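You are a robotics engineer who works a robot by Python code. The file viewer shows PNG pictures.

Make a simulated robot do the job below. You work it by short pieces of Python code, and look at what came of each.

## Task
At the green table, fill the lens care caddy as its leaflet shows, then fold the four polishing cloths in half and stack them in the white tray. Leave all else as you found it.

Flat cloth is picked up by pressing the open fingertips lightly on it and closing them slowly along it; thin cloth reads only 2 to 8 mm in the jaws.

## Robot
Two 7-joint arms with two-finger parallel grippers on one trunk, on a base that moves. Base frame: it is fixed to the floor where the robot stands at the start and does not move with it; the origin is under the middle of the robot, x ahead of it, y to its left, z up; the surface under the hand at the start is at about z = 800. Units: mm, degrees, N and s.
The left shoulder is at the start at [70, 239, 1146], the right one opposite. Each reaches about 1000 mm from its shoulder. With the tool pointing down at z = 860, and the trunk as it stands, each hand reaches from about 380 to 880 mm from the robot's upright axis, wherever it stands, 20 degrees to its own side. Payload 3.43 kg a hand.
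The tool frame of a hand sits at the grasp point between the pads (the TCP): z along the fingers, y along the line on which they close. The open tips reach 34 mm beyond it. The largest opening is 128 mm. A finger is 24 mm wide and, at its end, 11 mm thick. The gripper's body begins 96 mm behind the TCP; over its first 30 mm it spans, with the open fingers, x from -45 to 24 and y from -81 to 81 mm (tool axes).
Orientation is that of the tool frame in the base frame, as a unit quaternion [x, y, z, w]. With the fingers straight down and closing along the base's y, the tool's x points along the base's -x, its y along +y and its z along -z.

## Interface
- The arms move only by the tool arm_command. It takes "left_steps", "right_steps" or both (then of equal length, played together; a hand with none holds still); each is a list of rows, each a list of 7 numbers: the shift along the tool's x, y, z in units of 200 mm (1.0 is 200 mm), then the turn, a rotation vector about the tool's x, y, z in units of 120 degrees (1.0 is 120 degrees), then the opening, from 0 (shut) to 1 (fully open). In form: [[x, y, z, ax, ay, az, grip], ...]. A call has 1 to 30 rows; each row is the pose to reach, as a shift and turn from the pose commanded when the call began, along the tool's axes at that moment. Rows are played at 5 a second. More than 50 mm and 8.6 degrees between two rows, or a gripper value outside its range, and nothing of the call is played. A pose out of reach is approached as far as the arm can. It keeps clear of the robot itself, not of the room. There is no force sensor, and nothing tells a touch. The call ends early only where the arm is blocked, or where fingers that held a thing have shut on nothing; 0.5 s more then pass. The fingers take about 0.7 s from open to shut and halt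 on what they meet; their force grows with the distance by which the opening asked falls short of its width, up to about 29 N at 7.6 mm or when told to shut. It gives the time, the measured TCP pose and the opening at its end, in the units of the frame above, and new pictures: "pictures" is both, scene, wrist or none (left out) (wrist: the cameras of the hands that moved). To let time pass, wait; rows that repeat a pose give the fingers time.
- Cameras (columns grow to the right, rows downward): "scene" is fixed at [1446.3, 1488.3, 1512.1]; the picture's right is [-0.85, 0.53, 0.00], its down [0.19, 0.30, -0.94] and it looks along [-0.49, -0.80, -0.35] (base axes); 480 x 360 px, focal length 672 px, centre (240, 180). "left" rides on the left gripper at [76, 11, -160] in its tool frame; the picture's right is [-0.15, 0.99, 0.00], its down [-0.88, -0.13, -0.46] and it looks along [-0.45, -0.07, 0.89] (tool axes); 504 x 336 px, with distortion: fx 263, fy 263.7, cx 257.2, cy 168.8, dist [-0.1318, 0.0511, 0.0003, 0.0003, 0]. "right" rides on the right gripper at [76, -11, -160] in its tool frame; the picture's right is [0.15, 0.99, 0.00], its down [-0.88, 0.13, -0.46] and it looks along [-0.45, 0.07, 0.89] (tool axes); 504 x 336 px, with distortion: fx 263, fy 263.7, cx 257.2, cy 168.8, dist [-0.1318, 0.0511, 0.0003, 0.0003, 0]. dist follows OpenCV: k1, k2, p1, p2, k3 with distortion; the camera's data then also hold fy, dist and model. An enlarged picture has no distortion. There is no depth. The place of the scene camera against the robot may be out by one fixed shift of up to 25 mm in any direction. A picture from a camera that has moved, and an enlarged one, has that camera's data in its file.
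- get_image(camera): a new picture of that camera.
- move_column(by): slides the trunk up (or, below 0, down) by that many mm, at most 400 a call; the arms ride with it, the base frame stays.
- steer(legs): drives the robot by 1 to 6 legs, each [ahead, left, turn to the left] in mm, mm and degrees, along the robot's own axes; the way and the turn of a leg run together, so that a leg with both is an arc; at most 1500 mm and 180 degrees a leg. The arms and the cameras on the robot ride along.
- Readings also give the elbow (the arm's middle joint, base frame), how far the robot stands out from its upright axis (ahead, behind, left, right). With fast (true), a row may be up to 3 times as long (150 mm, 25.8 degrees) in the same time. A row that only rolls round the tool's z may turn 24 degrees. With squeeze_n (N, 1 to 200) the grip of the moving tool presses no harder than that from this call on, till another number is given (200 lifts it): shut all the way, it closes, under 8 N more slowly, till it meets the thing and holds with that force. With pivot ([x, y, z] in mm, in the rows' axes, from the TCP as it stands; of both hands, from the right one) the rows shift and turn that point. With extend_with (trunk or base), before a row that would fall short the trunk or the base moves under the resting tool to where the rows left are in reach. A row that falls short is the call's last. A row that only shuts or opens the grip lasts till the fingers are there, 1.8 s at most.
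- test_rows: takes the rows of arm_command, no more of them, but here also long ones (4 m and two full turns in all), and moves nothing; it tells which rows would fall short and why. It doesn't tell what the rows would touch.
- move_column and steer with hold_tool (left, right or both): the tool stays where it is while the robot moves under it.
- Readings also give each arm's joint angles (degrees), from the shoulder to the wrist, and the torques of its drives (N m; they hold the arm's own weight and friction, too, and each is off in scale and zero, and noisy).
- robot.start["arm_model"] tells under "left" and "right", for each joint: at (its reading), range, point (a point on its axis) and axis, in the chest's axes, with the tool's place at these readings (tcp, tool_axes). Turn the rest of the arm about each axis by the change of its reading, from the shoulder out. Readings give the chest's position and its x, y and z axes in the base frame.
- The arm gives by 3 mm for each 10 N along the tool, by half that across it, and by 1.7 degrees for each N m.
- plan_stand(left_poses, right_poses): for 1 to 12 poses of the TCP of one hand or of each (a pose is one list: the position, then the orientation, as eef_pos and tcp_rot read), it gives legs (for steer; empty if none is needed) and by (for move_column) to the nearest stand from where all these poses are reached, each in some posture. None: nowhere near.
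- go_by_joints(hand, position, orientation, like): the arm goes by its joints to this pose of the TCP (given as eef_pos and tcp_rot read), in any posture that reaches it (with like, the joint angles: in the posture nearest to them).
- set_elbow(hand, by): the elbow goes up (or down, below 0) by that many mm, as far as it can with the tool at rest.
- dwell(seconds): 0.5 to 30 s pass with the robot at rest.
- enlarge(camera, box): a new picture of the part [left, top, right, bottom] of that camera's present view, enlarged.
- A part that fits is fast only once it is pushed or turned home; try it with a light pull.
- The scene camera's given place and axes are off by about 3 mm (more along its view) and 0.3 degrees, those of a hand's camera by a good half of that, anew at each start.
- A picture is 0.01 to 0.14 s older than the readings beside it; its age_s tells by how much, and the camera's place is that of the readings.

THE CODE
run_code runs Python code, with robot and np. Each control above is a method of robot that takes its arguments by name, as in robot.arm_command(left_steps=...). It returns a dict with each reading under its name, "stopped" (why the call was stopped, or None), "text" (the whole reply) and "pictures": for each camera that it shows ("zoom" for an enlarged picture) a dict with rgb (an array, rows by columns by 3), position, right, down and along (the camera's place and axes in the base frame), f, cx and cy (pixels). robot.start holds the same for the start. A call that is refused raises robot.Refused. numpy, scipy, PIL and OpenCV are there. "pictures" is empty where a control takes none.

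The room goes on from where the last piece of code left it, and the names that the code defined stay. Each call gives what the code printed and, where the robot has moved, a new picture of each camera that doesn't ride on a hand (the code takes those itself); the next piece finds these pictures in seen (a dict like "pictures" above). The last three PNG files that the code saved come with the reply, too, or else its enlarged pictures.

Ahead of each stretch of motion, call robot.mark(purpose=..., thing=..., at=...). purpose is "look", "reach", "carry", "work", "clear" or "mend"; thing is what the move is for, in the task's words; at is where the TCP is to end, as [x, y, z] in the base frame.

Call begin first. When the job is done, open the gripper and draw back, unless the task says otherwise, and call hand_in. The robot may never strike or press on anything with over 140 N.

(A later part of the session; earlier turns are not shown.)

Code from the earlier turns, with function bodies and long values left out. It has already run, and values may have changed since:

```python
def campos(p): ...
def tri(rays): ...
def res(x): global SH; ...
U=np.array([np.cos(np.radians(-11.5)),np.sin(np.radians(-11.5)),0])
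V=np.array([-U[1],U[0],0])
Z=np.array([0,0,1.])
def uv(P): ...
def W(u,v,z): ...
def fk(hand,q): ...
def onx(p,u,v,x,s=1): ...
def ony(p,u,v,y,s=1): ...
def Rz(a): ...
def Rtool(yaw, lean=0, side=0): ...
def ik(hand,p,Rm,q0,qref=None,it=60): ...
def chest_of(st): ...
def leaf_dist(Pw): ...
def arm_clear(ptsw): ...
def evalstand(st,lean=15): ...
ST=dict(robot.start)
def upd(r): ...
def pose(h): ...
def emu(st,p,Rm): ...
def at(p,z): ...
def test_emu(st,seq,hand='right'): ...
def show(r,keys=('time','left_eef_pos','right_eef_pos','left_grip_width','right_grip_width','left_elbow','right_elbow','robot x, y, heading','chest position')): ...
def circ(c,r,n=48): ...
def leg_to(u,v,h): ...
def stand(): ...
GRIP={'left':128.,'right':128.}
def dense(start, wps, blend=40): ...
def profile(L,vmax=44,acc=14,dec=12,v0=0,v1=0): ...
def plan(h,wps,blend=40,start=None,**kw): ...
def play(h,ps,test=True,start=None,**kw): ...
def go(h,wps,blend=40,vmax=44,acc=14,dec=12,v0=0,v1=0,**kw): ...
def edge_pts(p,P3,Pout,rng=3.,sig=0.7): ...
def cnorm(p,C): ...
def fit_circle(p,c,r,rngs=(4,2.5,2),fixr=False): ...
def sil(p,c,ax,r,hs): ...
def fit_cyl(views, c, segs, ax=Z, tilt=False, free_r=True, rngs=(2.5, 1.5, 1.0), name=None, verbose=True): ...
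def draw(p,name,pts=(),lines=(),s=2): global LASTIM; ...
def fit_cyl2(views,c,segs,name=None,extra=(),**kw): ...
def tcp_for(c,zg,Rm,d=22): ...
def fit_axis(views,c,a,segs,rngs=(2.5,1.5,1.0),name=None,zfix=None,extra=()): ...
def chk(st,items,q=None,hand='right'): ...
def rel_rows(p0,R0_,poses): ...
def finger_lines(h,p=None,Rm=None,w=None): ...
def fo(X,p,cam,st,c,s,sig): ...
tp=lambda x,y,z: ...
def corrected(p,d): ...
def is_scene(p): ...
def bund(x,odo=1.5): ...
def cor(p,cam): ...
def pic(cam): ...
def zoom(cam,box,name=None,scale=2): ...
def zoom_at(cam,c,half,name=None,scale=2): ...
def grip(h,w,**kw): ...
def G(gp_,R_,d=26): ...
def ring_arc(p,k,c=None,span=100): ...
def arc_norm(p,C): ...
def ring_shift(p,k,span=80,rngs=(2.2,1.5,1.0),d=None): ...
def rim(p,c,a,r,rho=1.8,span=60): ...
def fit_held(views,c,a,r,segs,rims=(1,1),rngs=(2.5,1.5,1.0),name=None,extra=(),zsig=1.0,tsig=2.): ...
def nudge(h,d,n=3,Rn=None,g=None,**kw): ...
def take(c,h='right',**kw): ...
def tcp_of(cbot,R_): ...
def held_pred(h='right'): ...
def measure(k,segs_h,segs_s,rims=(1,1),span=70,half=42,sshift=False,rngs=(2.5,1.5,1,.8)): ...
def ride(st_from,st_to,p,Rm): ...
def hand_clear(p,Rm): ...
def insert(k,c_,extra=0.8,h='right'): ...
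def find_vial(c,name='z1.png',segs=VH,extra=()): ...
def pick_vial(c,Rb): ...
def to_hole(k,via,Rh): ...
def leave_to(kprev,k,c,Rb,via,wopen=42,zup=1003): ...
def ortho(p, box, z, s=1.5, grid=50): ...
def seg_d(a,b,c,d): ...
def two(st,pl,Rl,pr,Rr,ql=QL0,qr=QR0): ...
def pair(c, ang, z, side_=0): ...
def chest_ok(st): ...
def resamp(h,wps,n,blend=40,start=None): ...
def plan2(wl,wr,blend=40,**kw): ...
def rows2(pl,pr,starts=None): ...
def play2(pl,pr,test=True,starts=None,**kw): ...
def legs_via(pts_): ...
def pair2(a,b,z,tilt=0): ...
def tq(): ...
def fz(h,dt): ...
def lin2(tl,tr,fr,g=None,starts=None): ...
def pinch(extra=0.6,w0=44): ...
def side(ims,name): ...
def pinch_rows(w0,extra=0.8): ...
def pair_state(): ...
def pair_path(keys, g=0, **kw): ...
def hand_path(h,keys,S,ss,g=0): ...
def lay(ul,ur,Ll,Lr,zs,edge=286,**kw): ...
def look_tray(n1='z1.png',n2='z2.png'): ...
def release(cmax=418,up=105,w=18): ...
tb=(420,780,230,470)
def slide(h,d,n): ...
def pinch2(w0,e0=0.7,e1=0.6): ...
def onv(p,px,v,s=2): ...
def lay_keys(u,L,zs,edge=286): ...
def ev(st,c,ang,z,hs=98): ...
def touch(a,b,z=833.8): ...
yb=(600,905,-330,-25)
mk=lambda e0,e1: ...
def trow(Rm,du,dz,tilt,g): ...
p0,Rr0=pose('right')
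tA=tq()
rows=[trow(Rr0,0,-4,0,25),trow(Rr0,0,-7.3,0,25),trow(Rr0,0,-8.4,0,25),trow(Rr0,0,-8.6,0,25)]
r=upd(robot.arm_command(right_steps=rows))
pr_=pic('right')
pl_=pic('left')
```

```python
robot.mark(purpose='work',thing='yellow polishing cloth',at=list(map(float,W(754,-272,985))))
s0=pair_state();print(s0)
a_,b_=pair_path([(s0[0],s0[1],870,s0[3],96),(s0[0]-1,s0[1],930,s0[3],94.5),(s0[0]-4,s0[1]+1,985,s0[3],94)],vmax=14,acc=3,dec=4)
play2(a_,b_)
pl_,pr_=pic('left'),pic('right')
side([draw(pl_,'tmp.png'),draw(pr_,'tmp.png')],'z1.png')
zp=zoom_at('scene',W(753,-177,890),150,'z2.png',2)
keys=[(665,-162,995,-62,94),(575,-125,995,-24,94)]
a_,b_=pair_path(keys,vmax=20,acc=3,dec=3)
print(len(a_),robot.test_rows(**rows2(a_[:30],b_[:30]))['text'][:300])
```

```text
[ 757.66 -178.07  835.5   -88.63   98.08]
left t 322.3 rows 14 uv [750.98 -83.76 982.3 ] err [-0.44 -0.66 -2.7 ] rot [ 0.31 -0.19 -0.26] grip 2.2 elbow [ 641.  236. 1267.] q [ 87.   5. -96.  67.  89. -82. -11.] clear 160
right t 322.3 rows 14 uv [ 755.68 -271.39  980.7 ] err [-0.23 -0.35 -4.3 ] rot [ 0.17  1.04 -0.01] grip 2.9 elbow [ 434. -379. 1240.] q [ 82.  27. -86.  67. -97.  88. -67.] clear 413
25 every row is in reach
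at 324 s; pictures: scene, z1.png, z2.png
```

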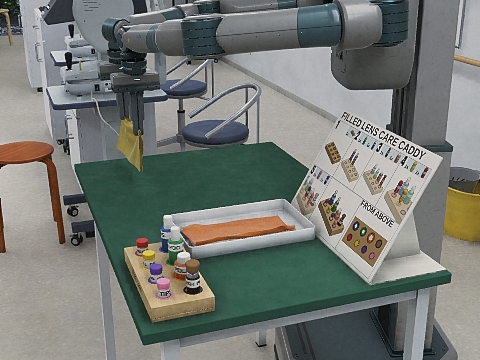

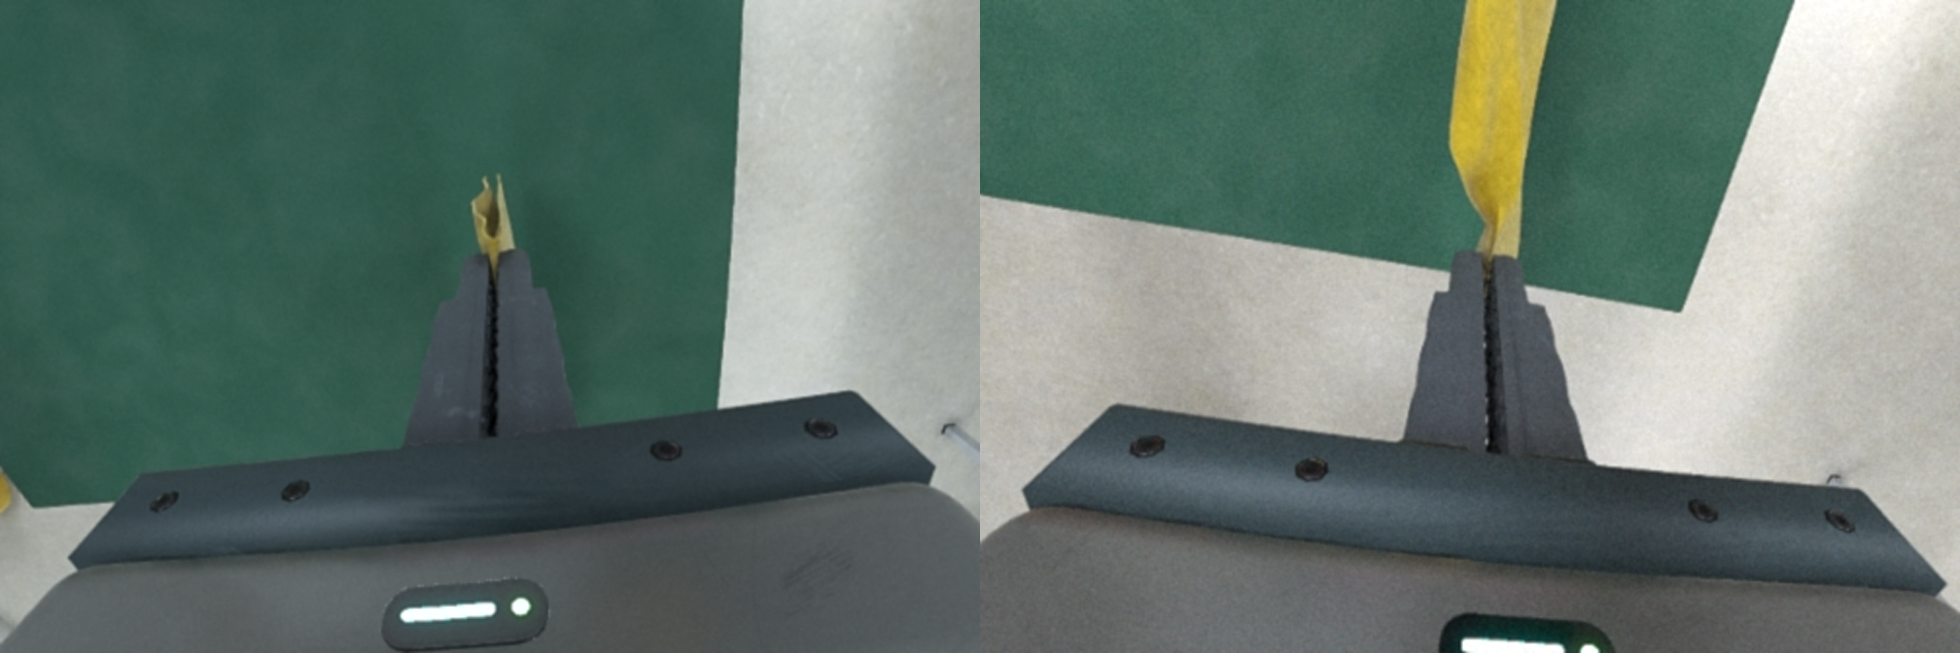

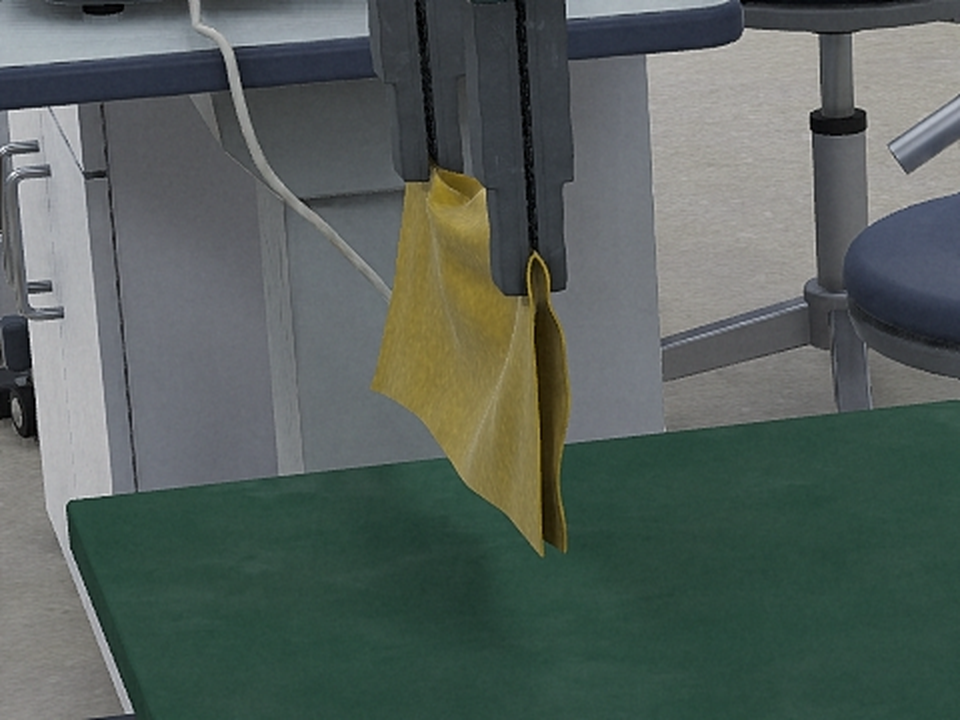

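```python
print(ST['time'],stand(),pair_state(),ST['left_grip_width'],ST['right_grip_width'],GRIP)
g=robot.get_image(camera='scene');print(g['text'][:600])
keys=[(665,-162,995,-62,94),(575,-125,995,-24,94)]
a_,b_=pair_path(keys,vmax=20,acc=3,dec=3)
print(len(a_),robot.test_rows(**rows2(a_[:30],b_[:30]))['text'][:300])
zp=zoom_at('scene',W(753,-177,890),150,'z2.png',2)
```

```text
322.3 [ 94.68 132.03 -15.7  148.4 ] [ 753.33 -177.58  981.5   -88.56   93.84] 2.2 2.9 {'left': 0, 'right': 0}
taken
25 every row is in reach
at 324 s; pictures: scene, z2.png
```

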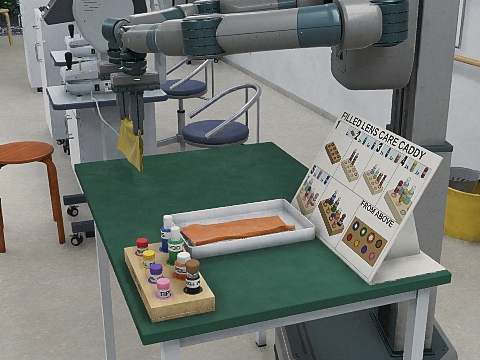

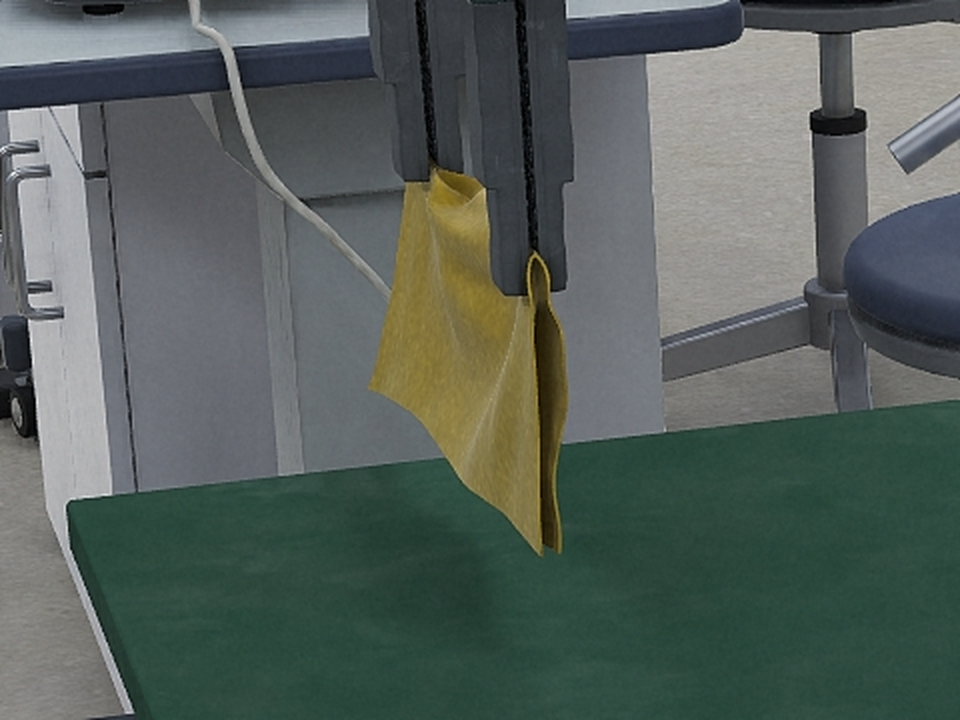

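```python
robot.mark(purpose='carry',thing='yellow polishing cloth',at=list(map(float,W(703,392,864))))
r=play2(a_,b_)
if not r['stopped'] and min(ST['left_grip_width'],ST['right_grip_width'])>1:
    r=upd(robot.steer(legs=legs_via([(94,243,4)])))
    print(r['stopped'],stand(),pair_state(),ST['left_grip_width'],ST['right_grip_width'])
s0=pair_state()
zp=zoom_at('scene',W(s0[0],s0[1],900),150,'z2.png',2)
pl_,pr_=pic('left'),pic('right')
side([draw(pl_,'tmp.png'),draw(pr_,'tmp.png')],'z1.png')
```

```text
left t 329.0 rows 25 uv [489.66 -87.43 995.8 ] err [ 0.53 -0.67  0.8 ] rot [-0.11  0.03  0.22] grip 2.2 elbow [ 635.  217. 1273.] q [ 87.   2. -97. 108.  85. -84.  98.] clear 164
right t 329.0 rows 25 uv [ 659.91 -164.33  994.4 ] err [-0.96 -1.1  -0.6 ] rot [ 0.07 -0.14  0.12] grip 2.6 elbow [ 415. -401. 1246.] q [  82.   31.  -88.   97.  -97.   88. -106.] clear 416
None [ 88.92 247.6    4.5  152.1 ] [632.1  167.99 995.35  -4.07  93.53] 2.2 2.6
at 332 s; pictures: scene, z2.png, z1.png
```

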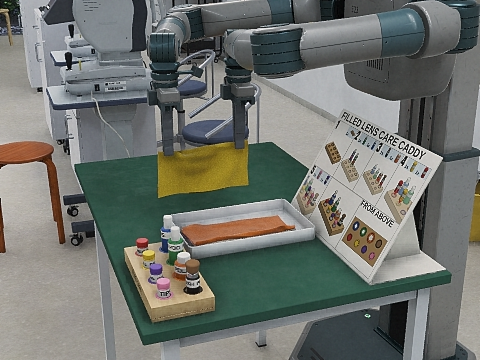

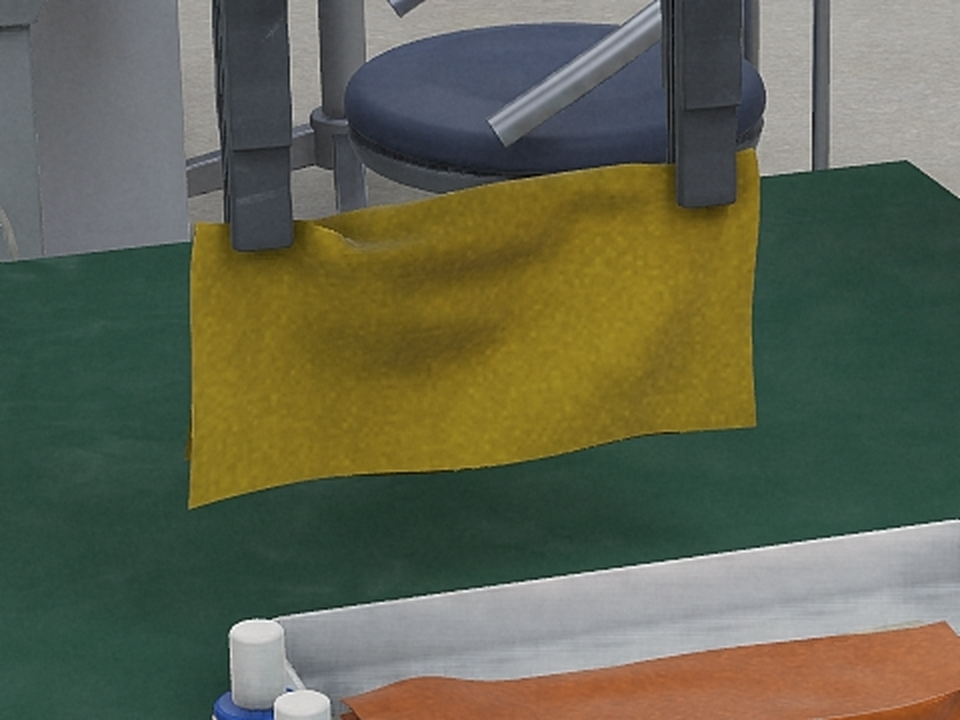

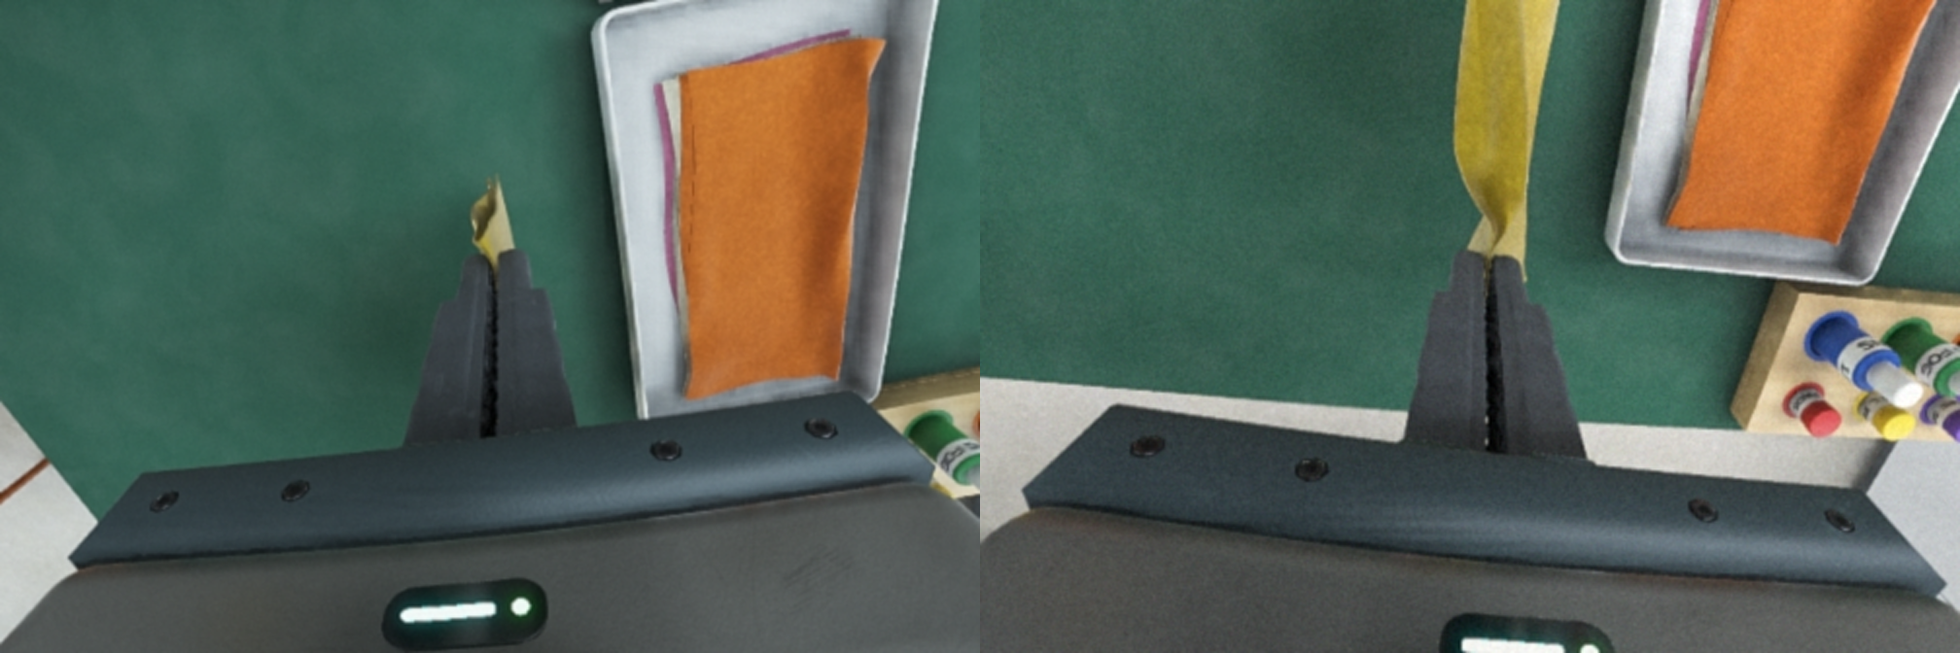

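```python
for px,v in [((190,508),170),((188,460),157),((265,485),168),((470,468),172),((700,430),176),((755,427),177),((197,224),160),((752,150),177),((262,250),167),((705,207),181)]:
    print(px,onv(zp,px,v).round())
z1=zoom_at('scene',W(725,162,940),45,'z1.png',2)
z2=zoom('right',[200,40,320,170],'z2.png',2)
```

```text
(190, 508) [761. 170. 853.]
(188, 460) [758. 157. 869.]
(265, 485) [728. 168. 858.]
(470, 468) [641. 172. 855.]
(700, 430) [540. 176. 860.]
(755, 427) [515. 177. 858.]
(197, 224) [750. 160. 971.]
(752, 150) [517. 177. 982.]
(262, 250) [725. 167. 960.]
(705, 207) [539. 181. 961.]
at 334 s; pictures: z1.png, z2.png
```

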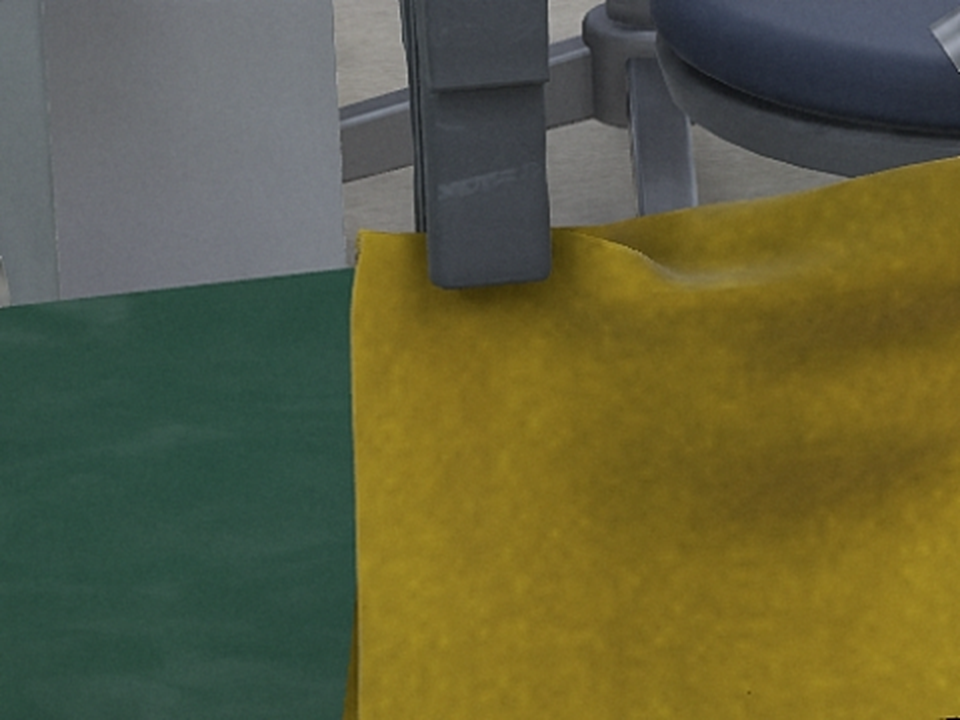

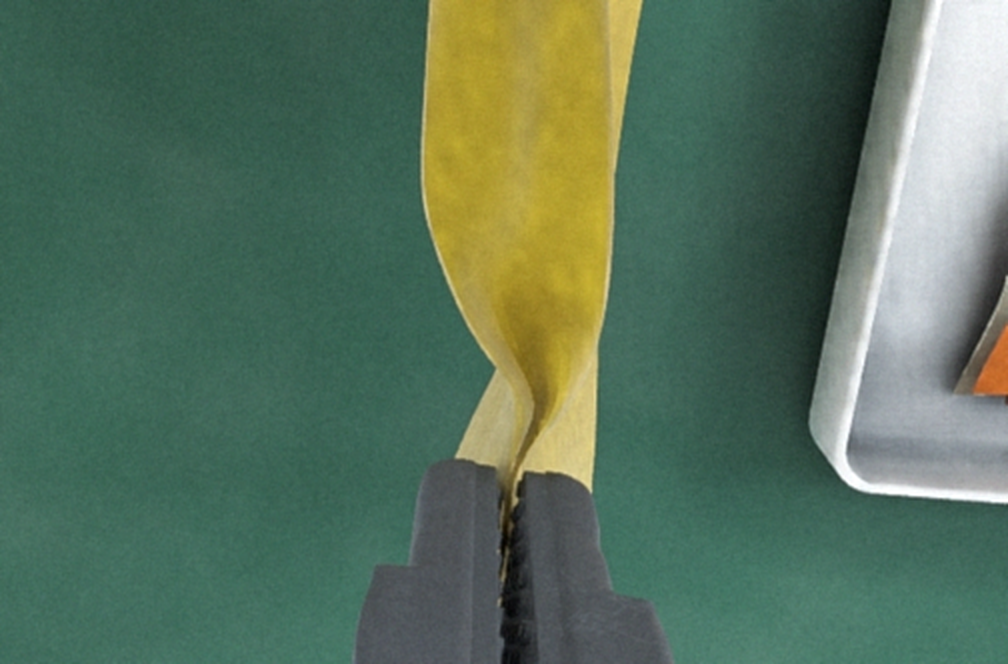

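```python
def ykeys(u,L,du,edge=293):
    t=34
    return [(u+du,225,994),(u,edge-28,988),(u,edge-13,976),(u,edge-4,817+L+2+t),(u,edge+16,817+L-12+t),(u,edge+L*.55,819+L*.48+t),(u,edge+L-16,841+t),(u,edge+L-1,831+t)]
kl=ykeys(509,102,8);kr=ykeys(702.5,102,3)
K=np.vstack([uv(pose('left')[0])]+kl);S=np.r_[0,np.cumsum(np.maximum(np.linalg.norm(np.diff(K,axis=0),axis=1),1))]
ss=profile(S[-1],vmax=14,acc=4,dec=3)
a_=hand_path('left',kl,S,ss);b_=hand_path('right',kr,S,ss)
s0=pair_state();fr=np.clip(np.array(ss)/S[2],0,1)
a_=[(p,Rtool(s0[3]*(1-f),0),g) for (p,R_,g),f in zip(a_,fr)];b_=[(p,Rtool(s0[3]*(1-f),0),g) for (p,R_,g),f in zip(b_,fr)]
print(len(a_),[round(np.linalg.norm(x[0]-y[0])) for x,y in zip(a_,b_)])
assert max(np.linalg.norm(x[0]-y[0]) for x,y in zip(a_,b_))<195
robot.mark(purpose='carry',thing='yellow polishing cloth',at=list(map(float,W(702.5,394,865))))
play2(a_,b_)
zp=look_tray()
side([ortho(pic('left'),tb,821,2.4),ortho(pic('right'),tb,821,2.4)],'z3.png')
```

```text
23 [187, 187, 187, 187, 188, 190, 192, 193, 194, 194, 194, 194, 194, 194, 194, 194, 194, 194, 194, 194, 194, 194, 194]
left t 339.2 rows 23 uv [508.65 394.53 865.2 ] err [-0.35  0.53  0.2 ] rot [ 0.11 -0.01 -0.09] grip 2.6 elbow [ 497.  716. 1204.] q [  77.   31. -110.  125.   65.  -75.   94.] clear 124
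right t 339.2 rows 23 uv [702.36 394.45 864.8 ] err [-0.14  0.45 -0.2 ] rot [ 0.02  0.23 -0.21] grip 2.6 elbow [ 585.   80. 1168.] q [  72.   -0.  -94.   69. -105.   80. -104.] clear 225
at 339 s; pictures: scene, z1.png, z2.png, z3.png
```

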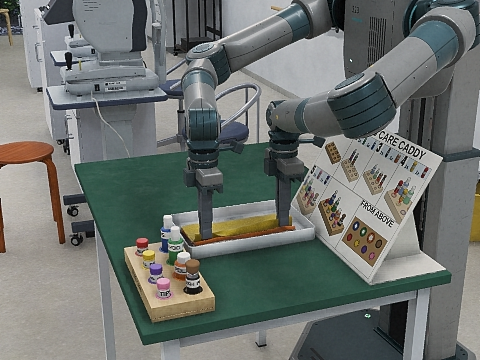

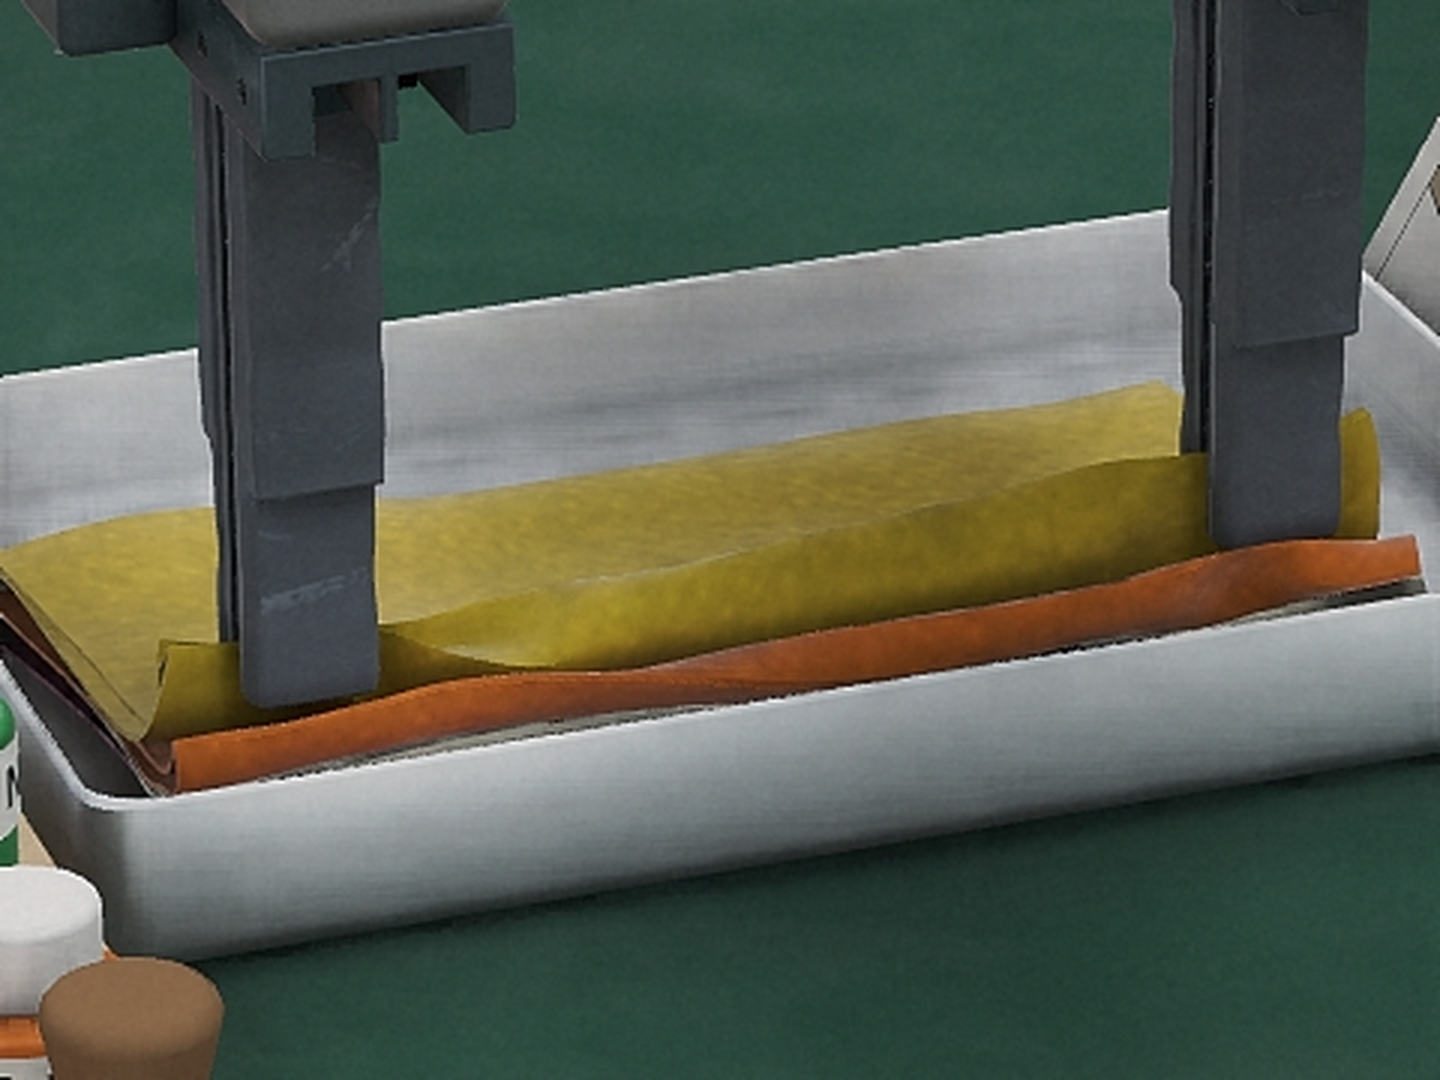

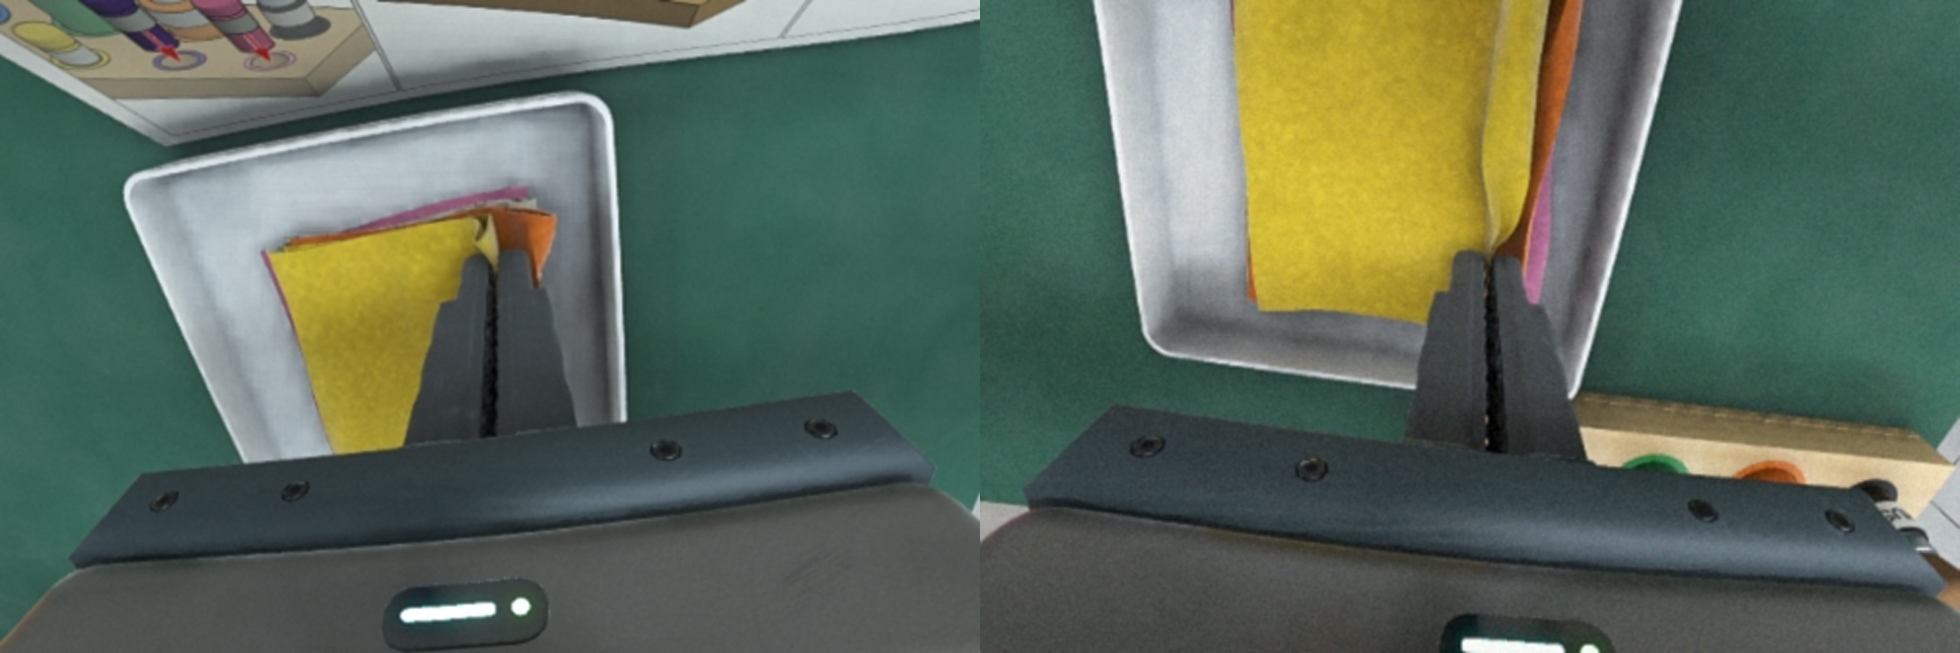

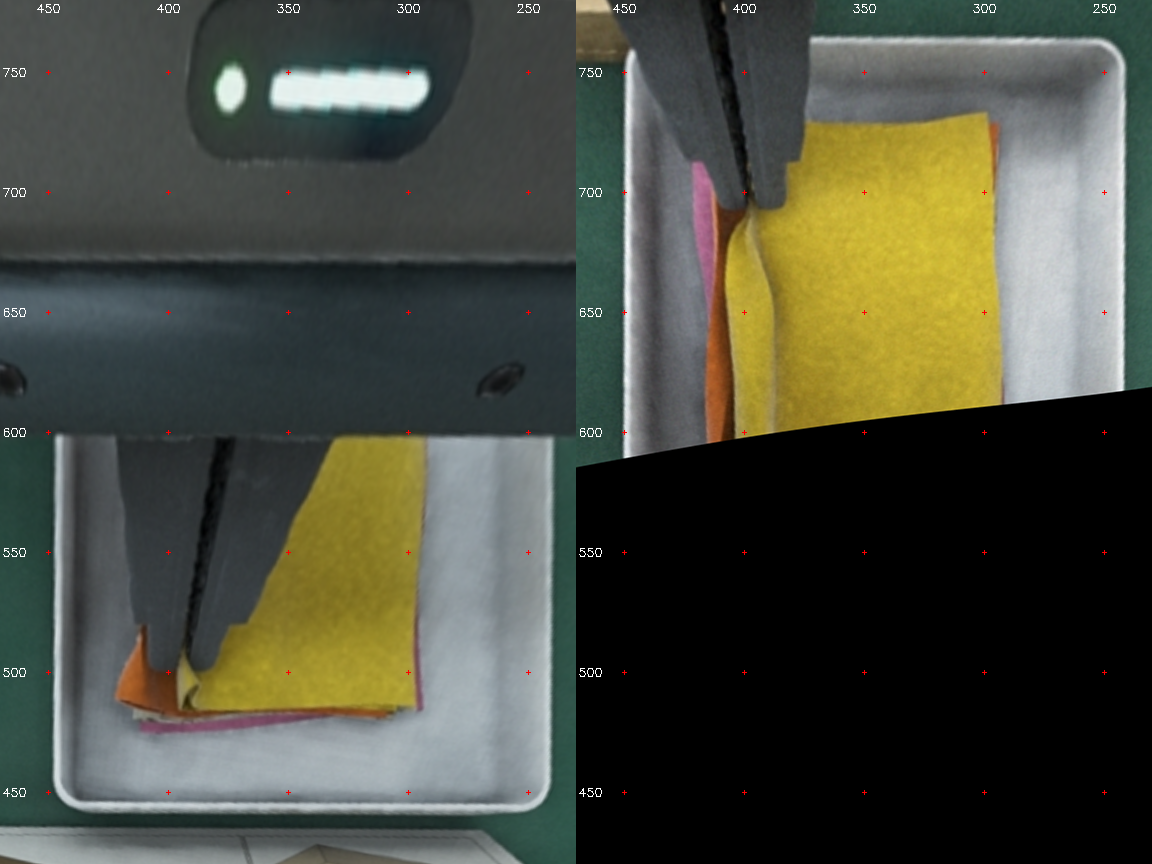

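```python
robot.mark(purpose='clear',thing='yellow polishing cloth',at=list(map(float,W(702.5,408,970))))
release(cmax=420)
zp=look_tray()
side([ortho(pic('left'),tb,823,2.4),ortho(pic('right'),tb,823,2.4)],'z3.png')
```

```text
left t 341.7 rows 10 uv [508.69 407.4  969.8 ] err [ 0.04 -0.6  -0.4 ] rot [ 0.09 -0.24 -0.  ] grip 38.4 elbow [ 495.  736. 1276.] q [  88.   35. -105.  132.   77.  -80.   94.] clear 158
right t 341.7 rows 10 uv [701.89 407.31 969.6 ] err [-0.47 -0.69 -0.2 ] rot [ 0.2  -0.25  0.11] grip 38.1 elbow [ 600.   81. 1227.] q [  80.   -0.  -90.   74. -100.   88. -101.] clear 243
at 342 s; pictures: scene, z1.png, z2.png, z3.png
```

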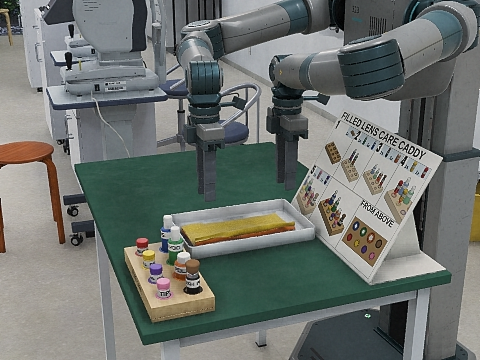

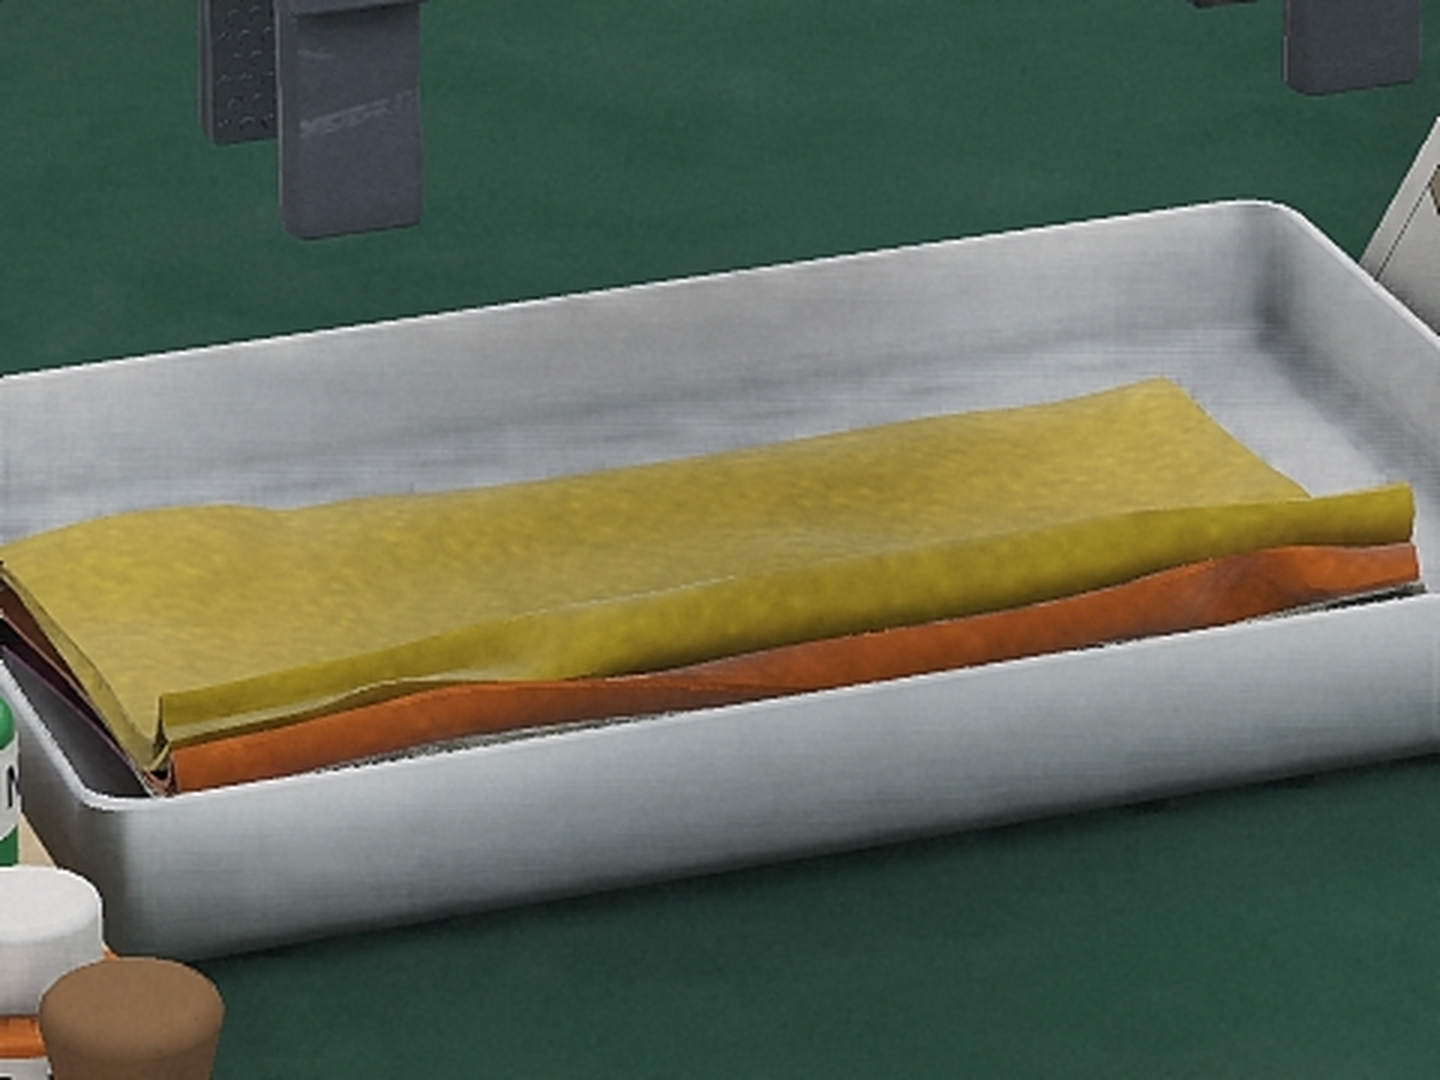

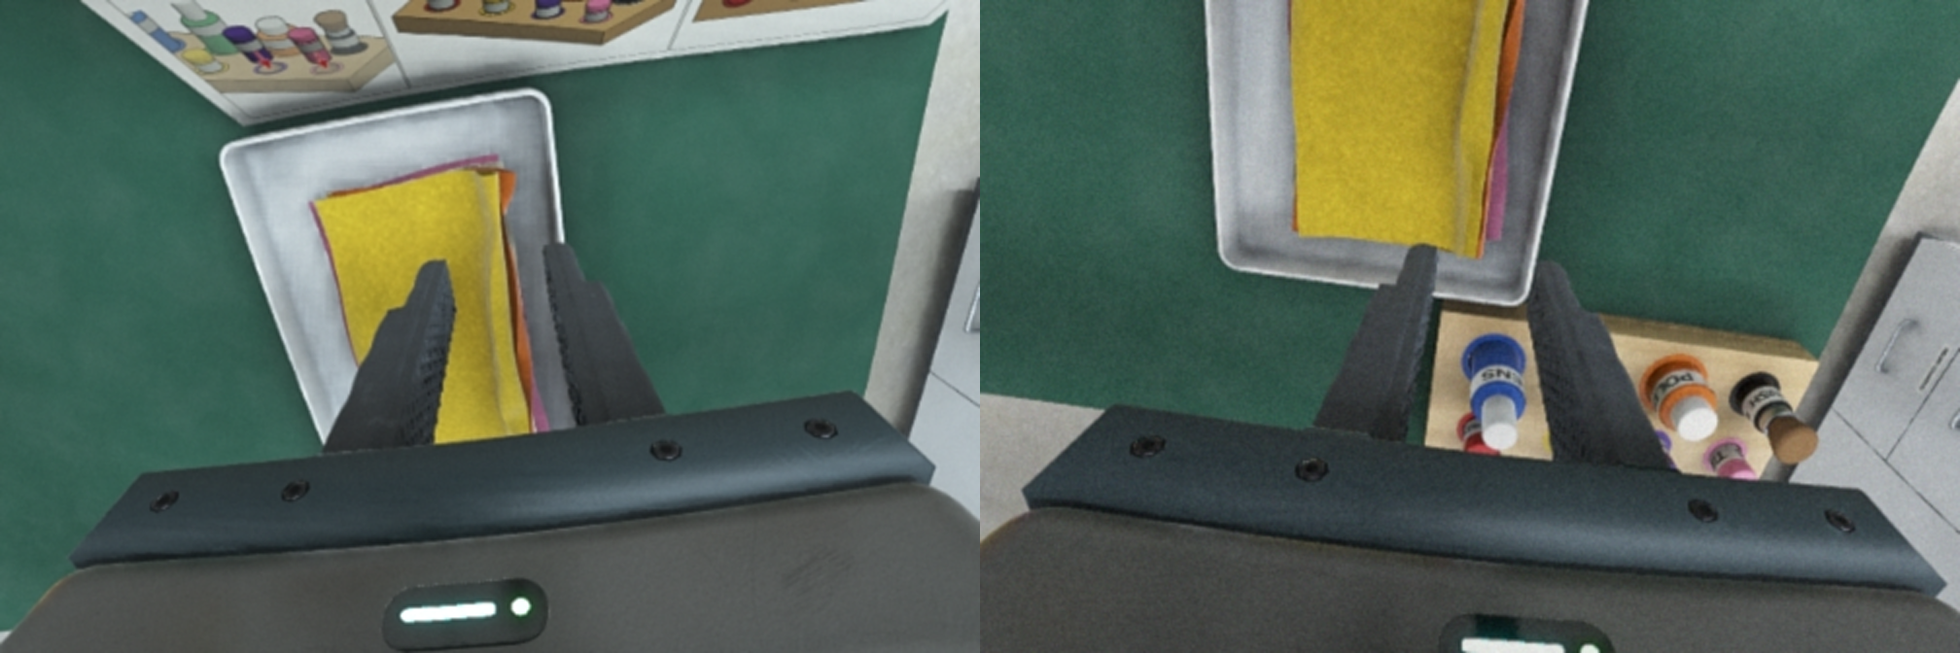

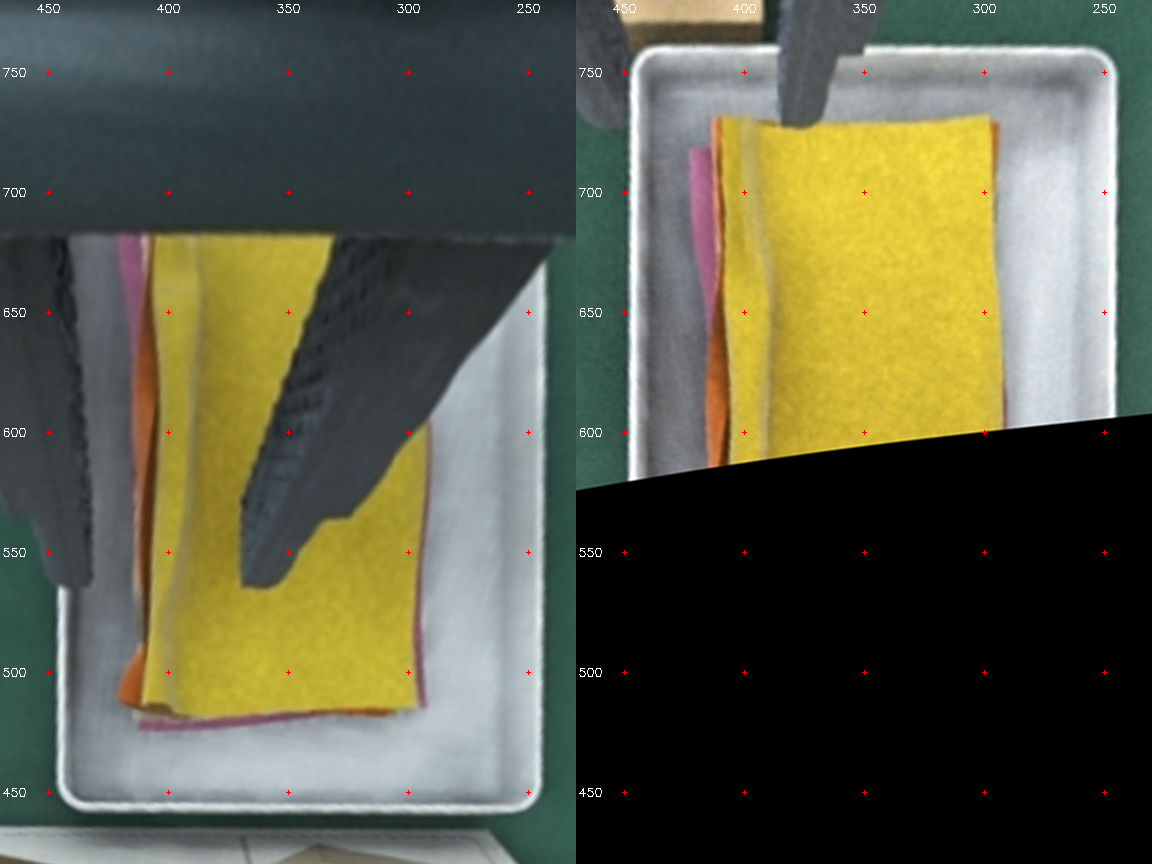

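```python
print(ST['time'],stand(),pair_state(),ST['left_grip_width'],ST['right_grip_width'])
zA=zoom('scene',[168,210,232,258],None);zB=zoom('scene',[245,200,309,248],None)
side([draw(zA,'tmp.png'),draw(zB,'tmp.png')],'z1.png')
zl=zoom_at('left',W(490,360,825),55,None);zr=zoom_at('right',W(715,360,825),55,None)
side([draw(zl,'tmp.png'),draw(zr,'tmp.png')],'z2.png')
```

```text
341.7 [ 88.84 247.48   4.5  152.1 ] [605.29 407.35 969.7   -0.03  96.6 ] 38.4 38.1
at 342 s; pictures: z1.png, z2.png
```

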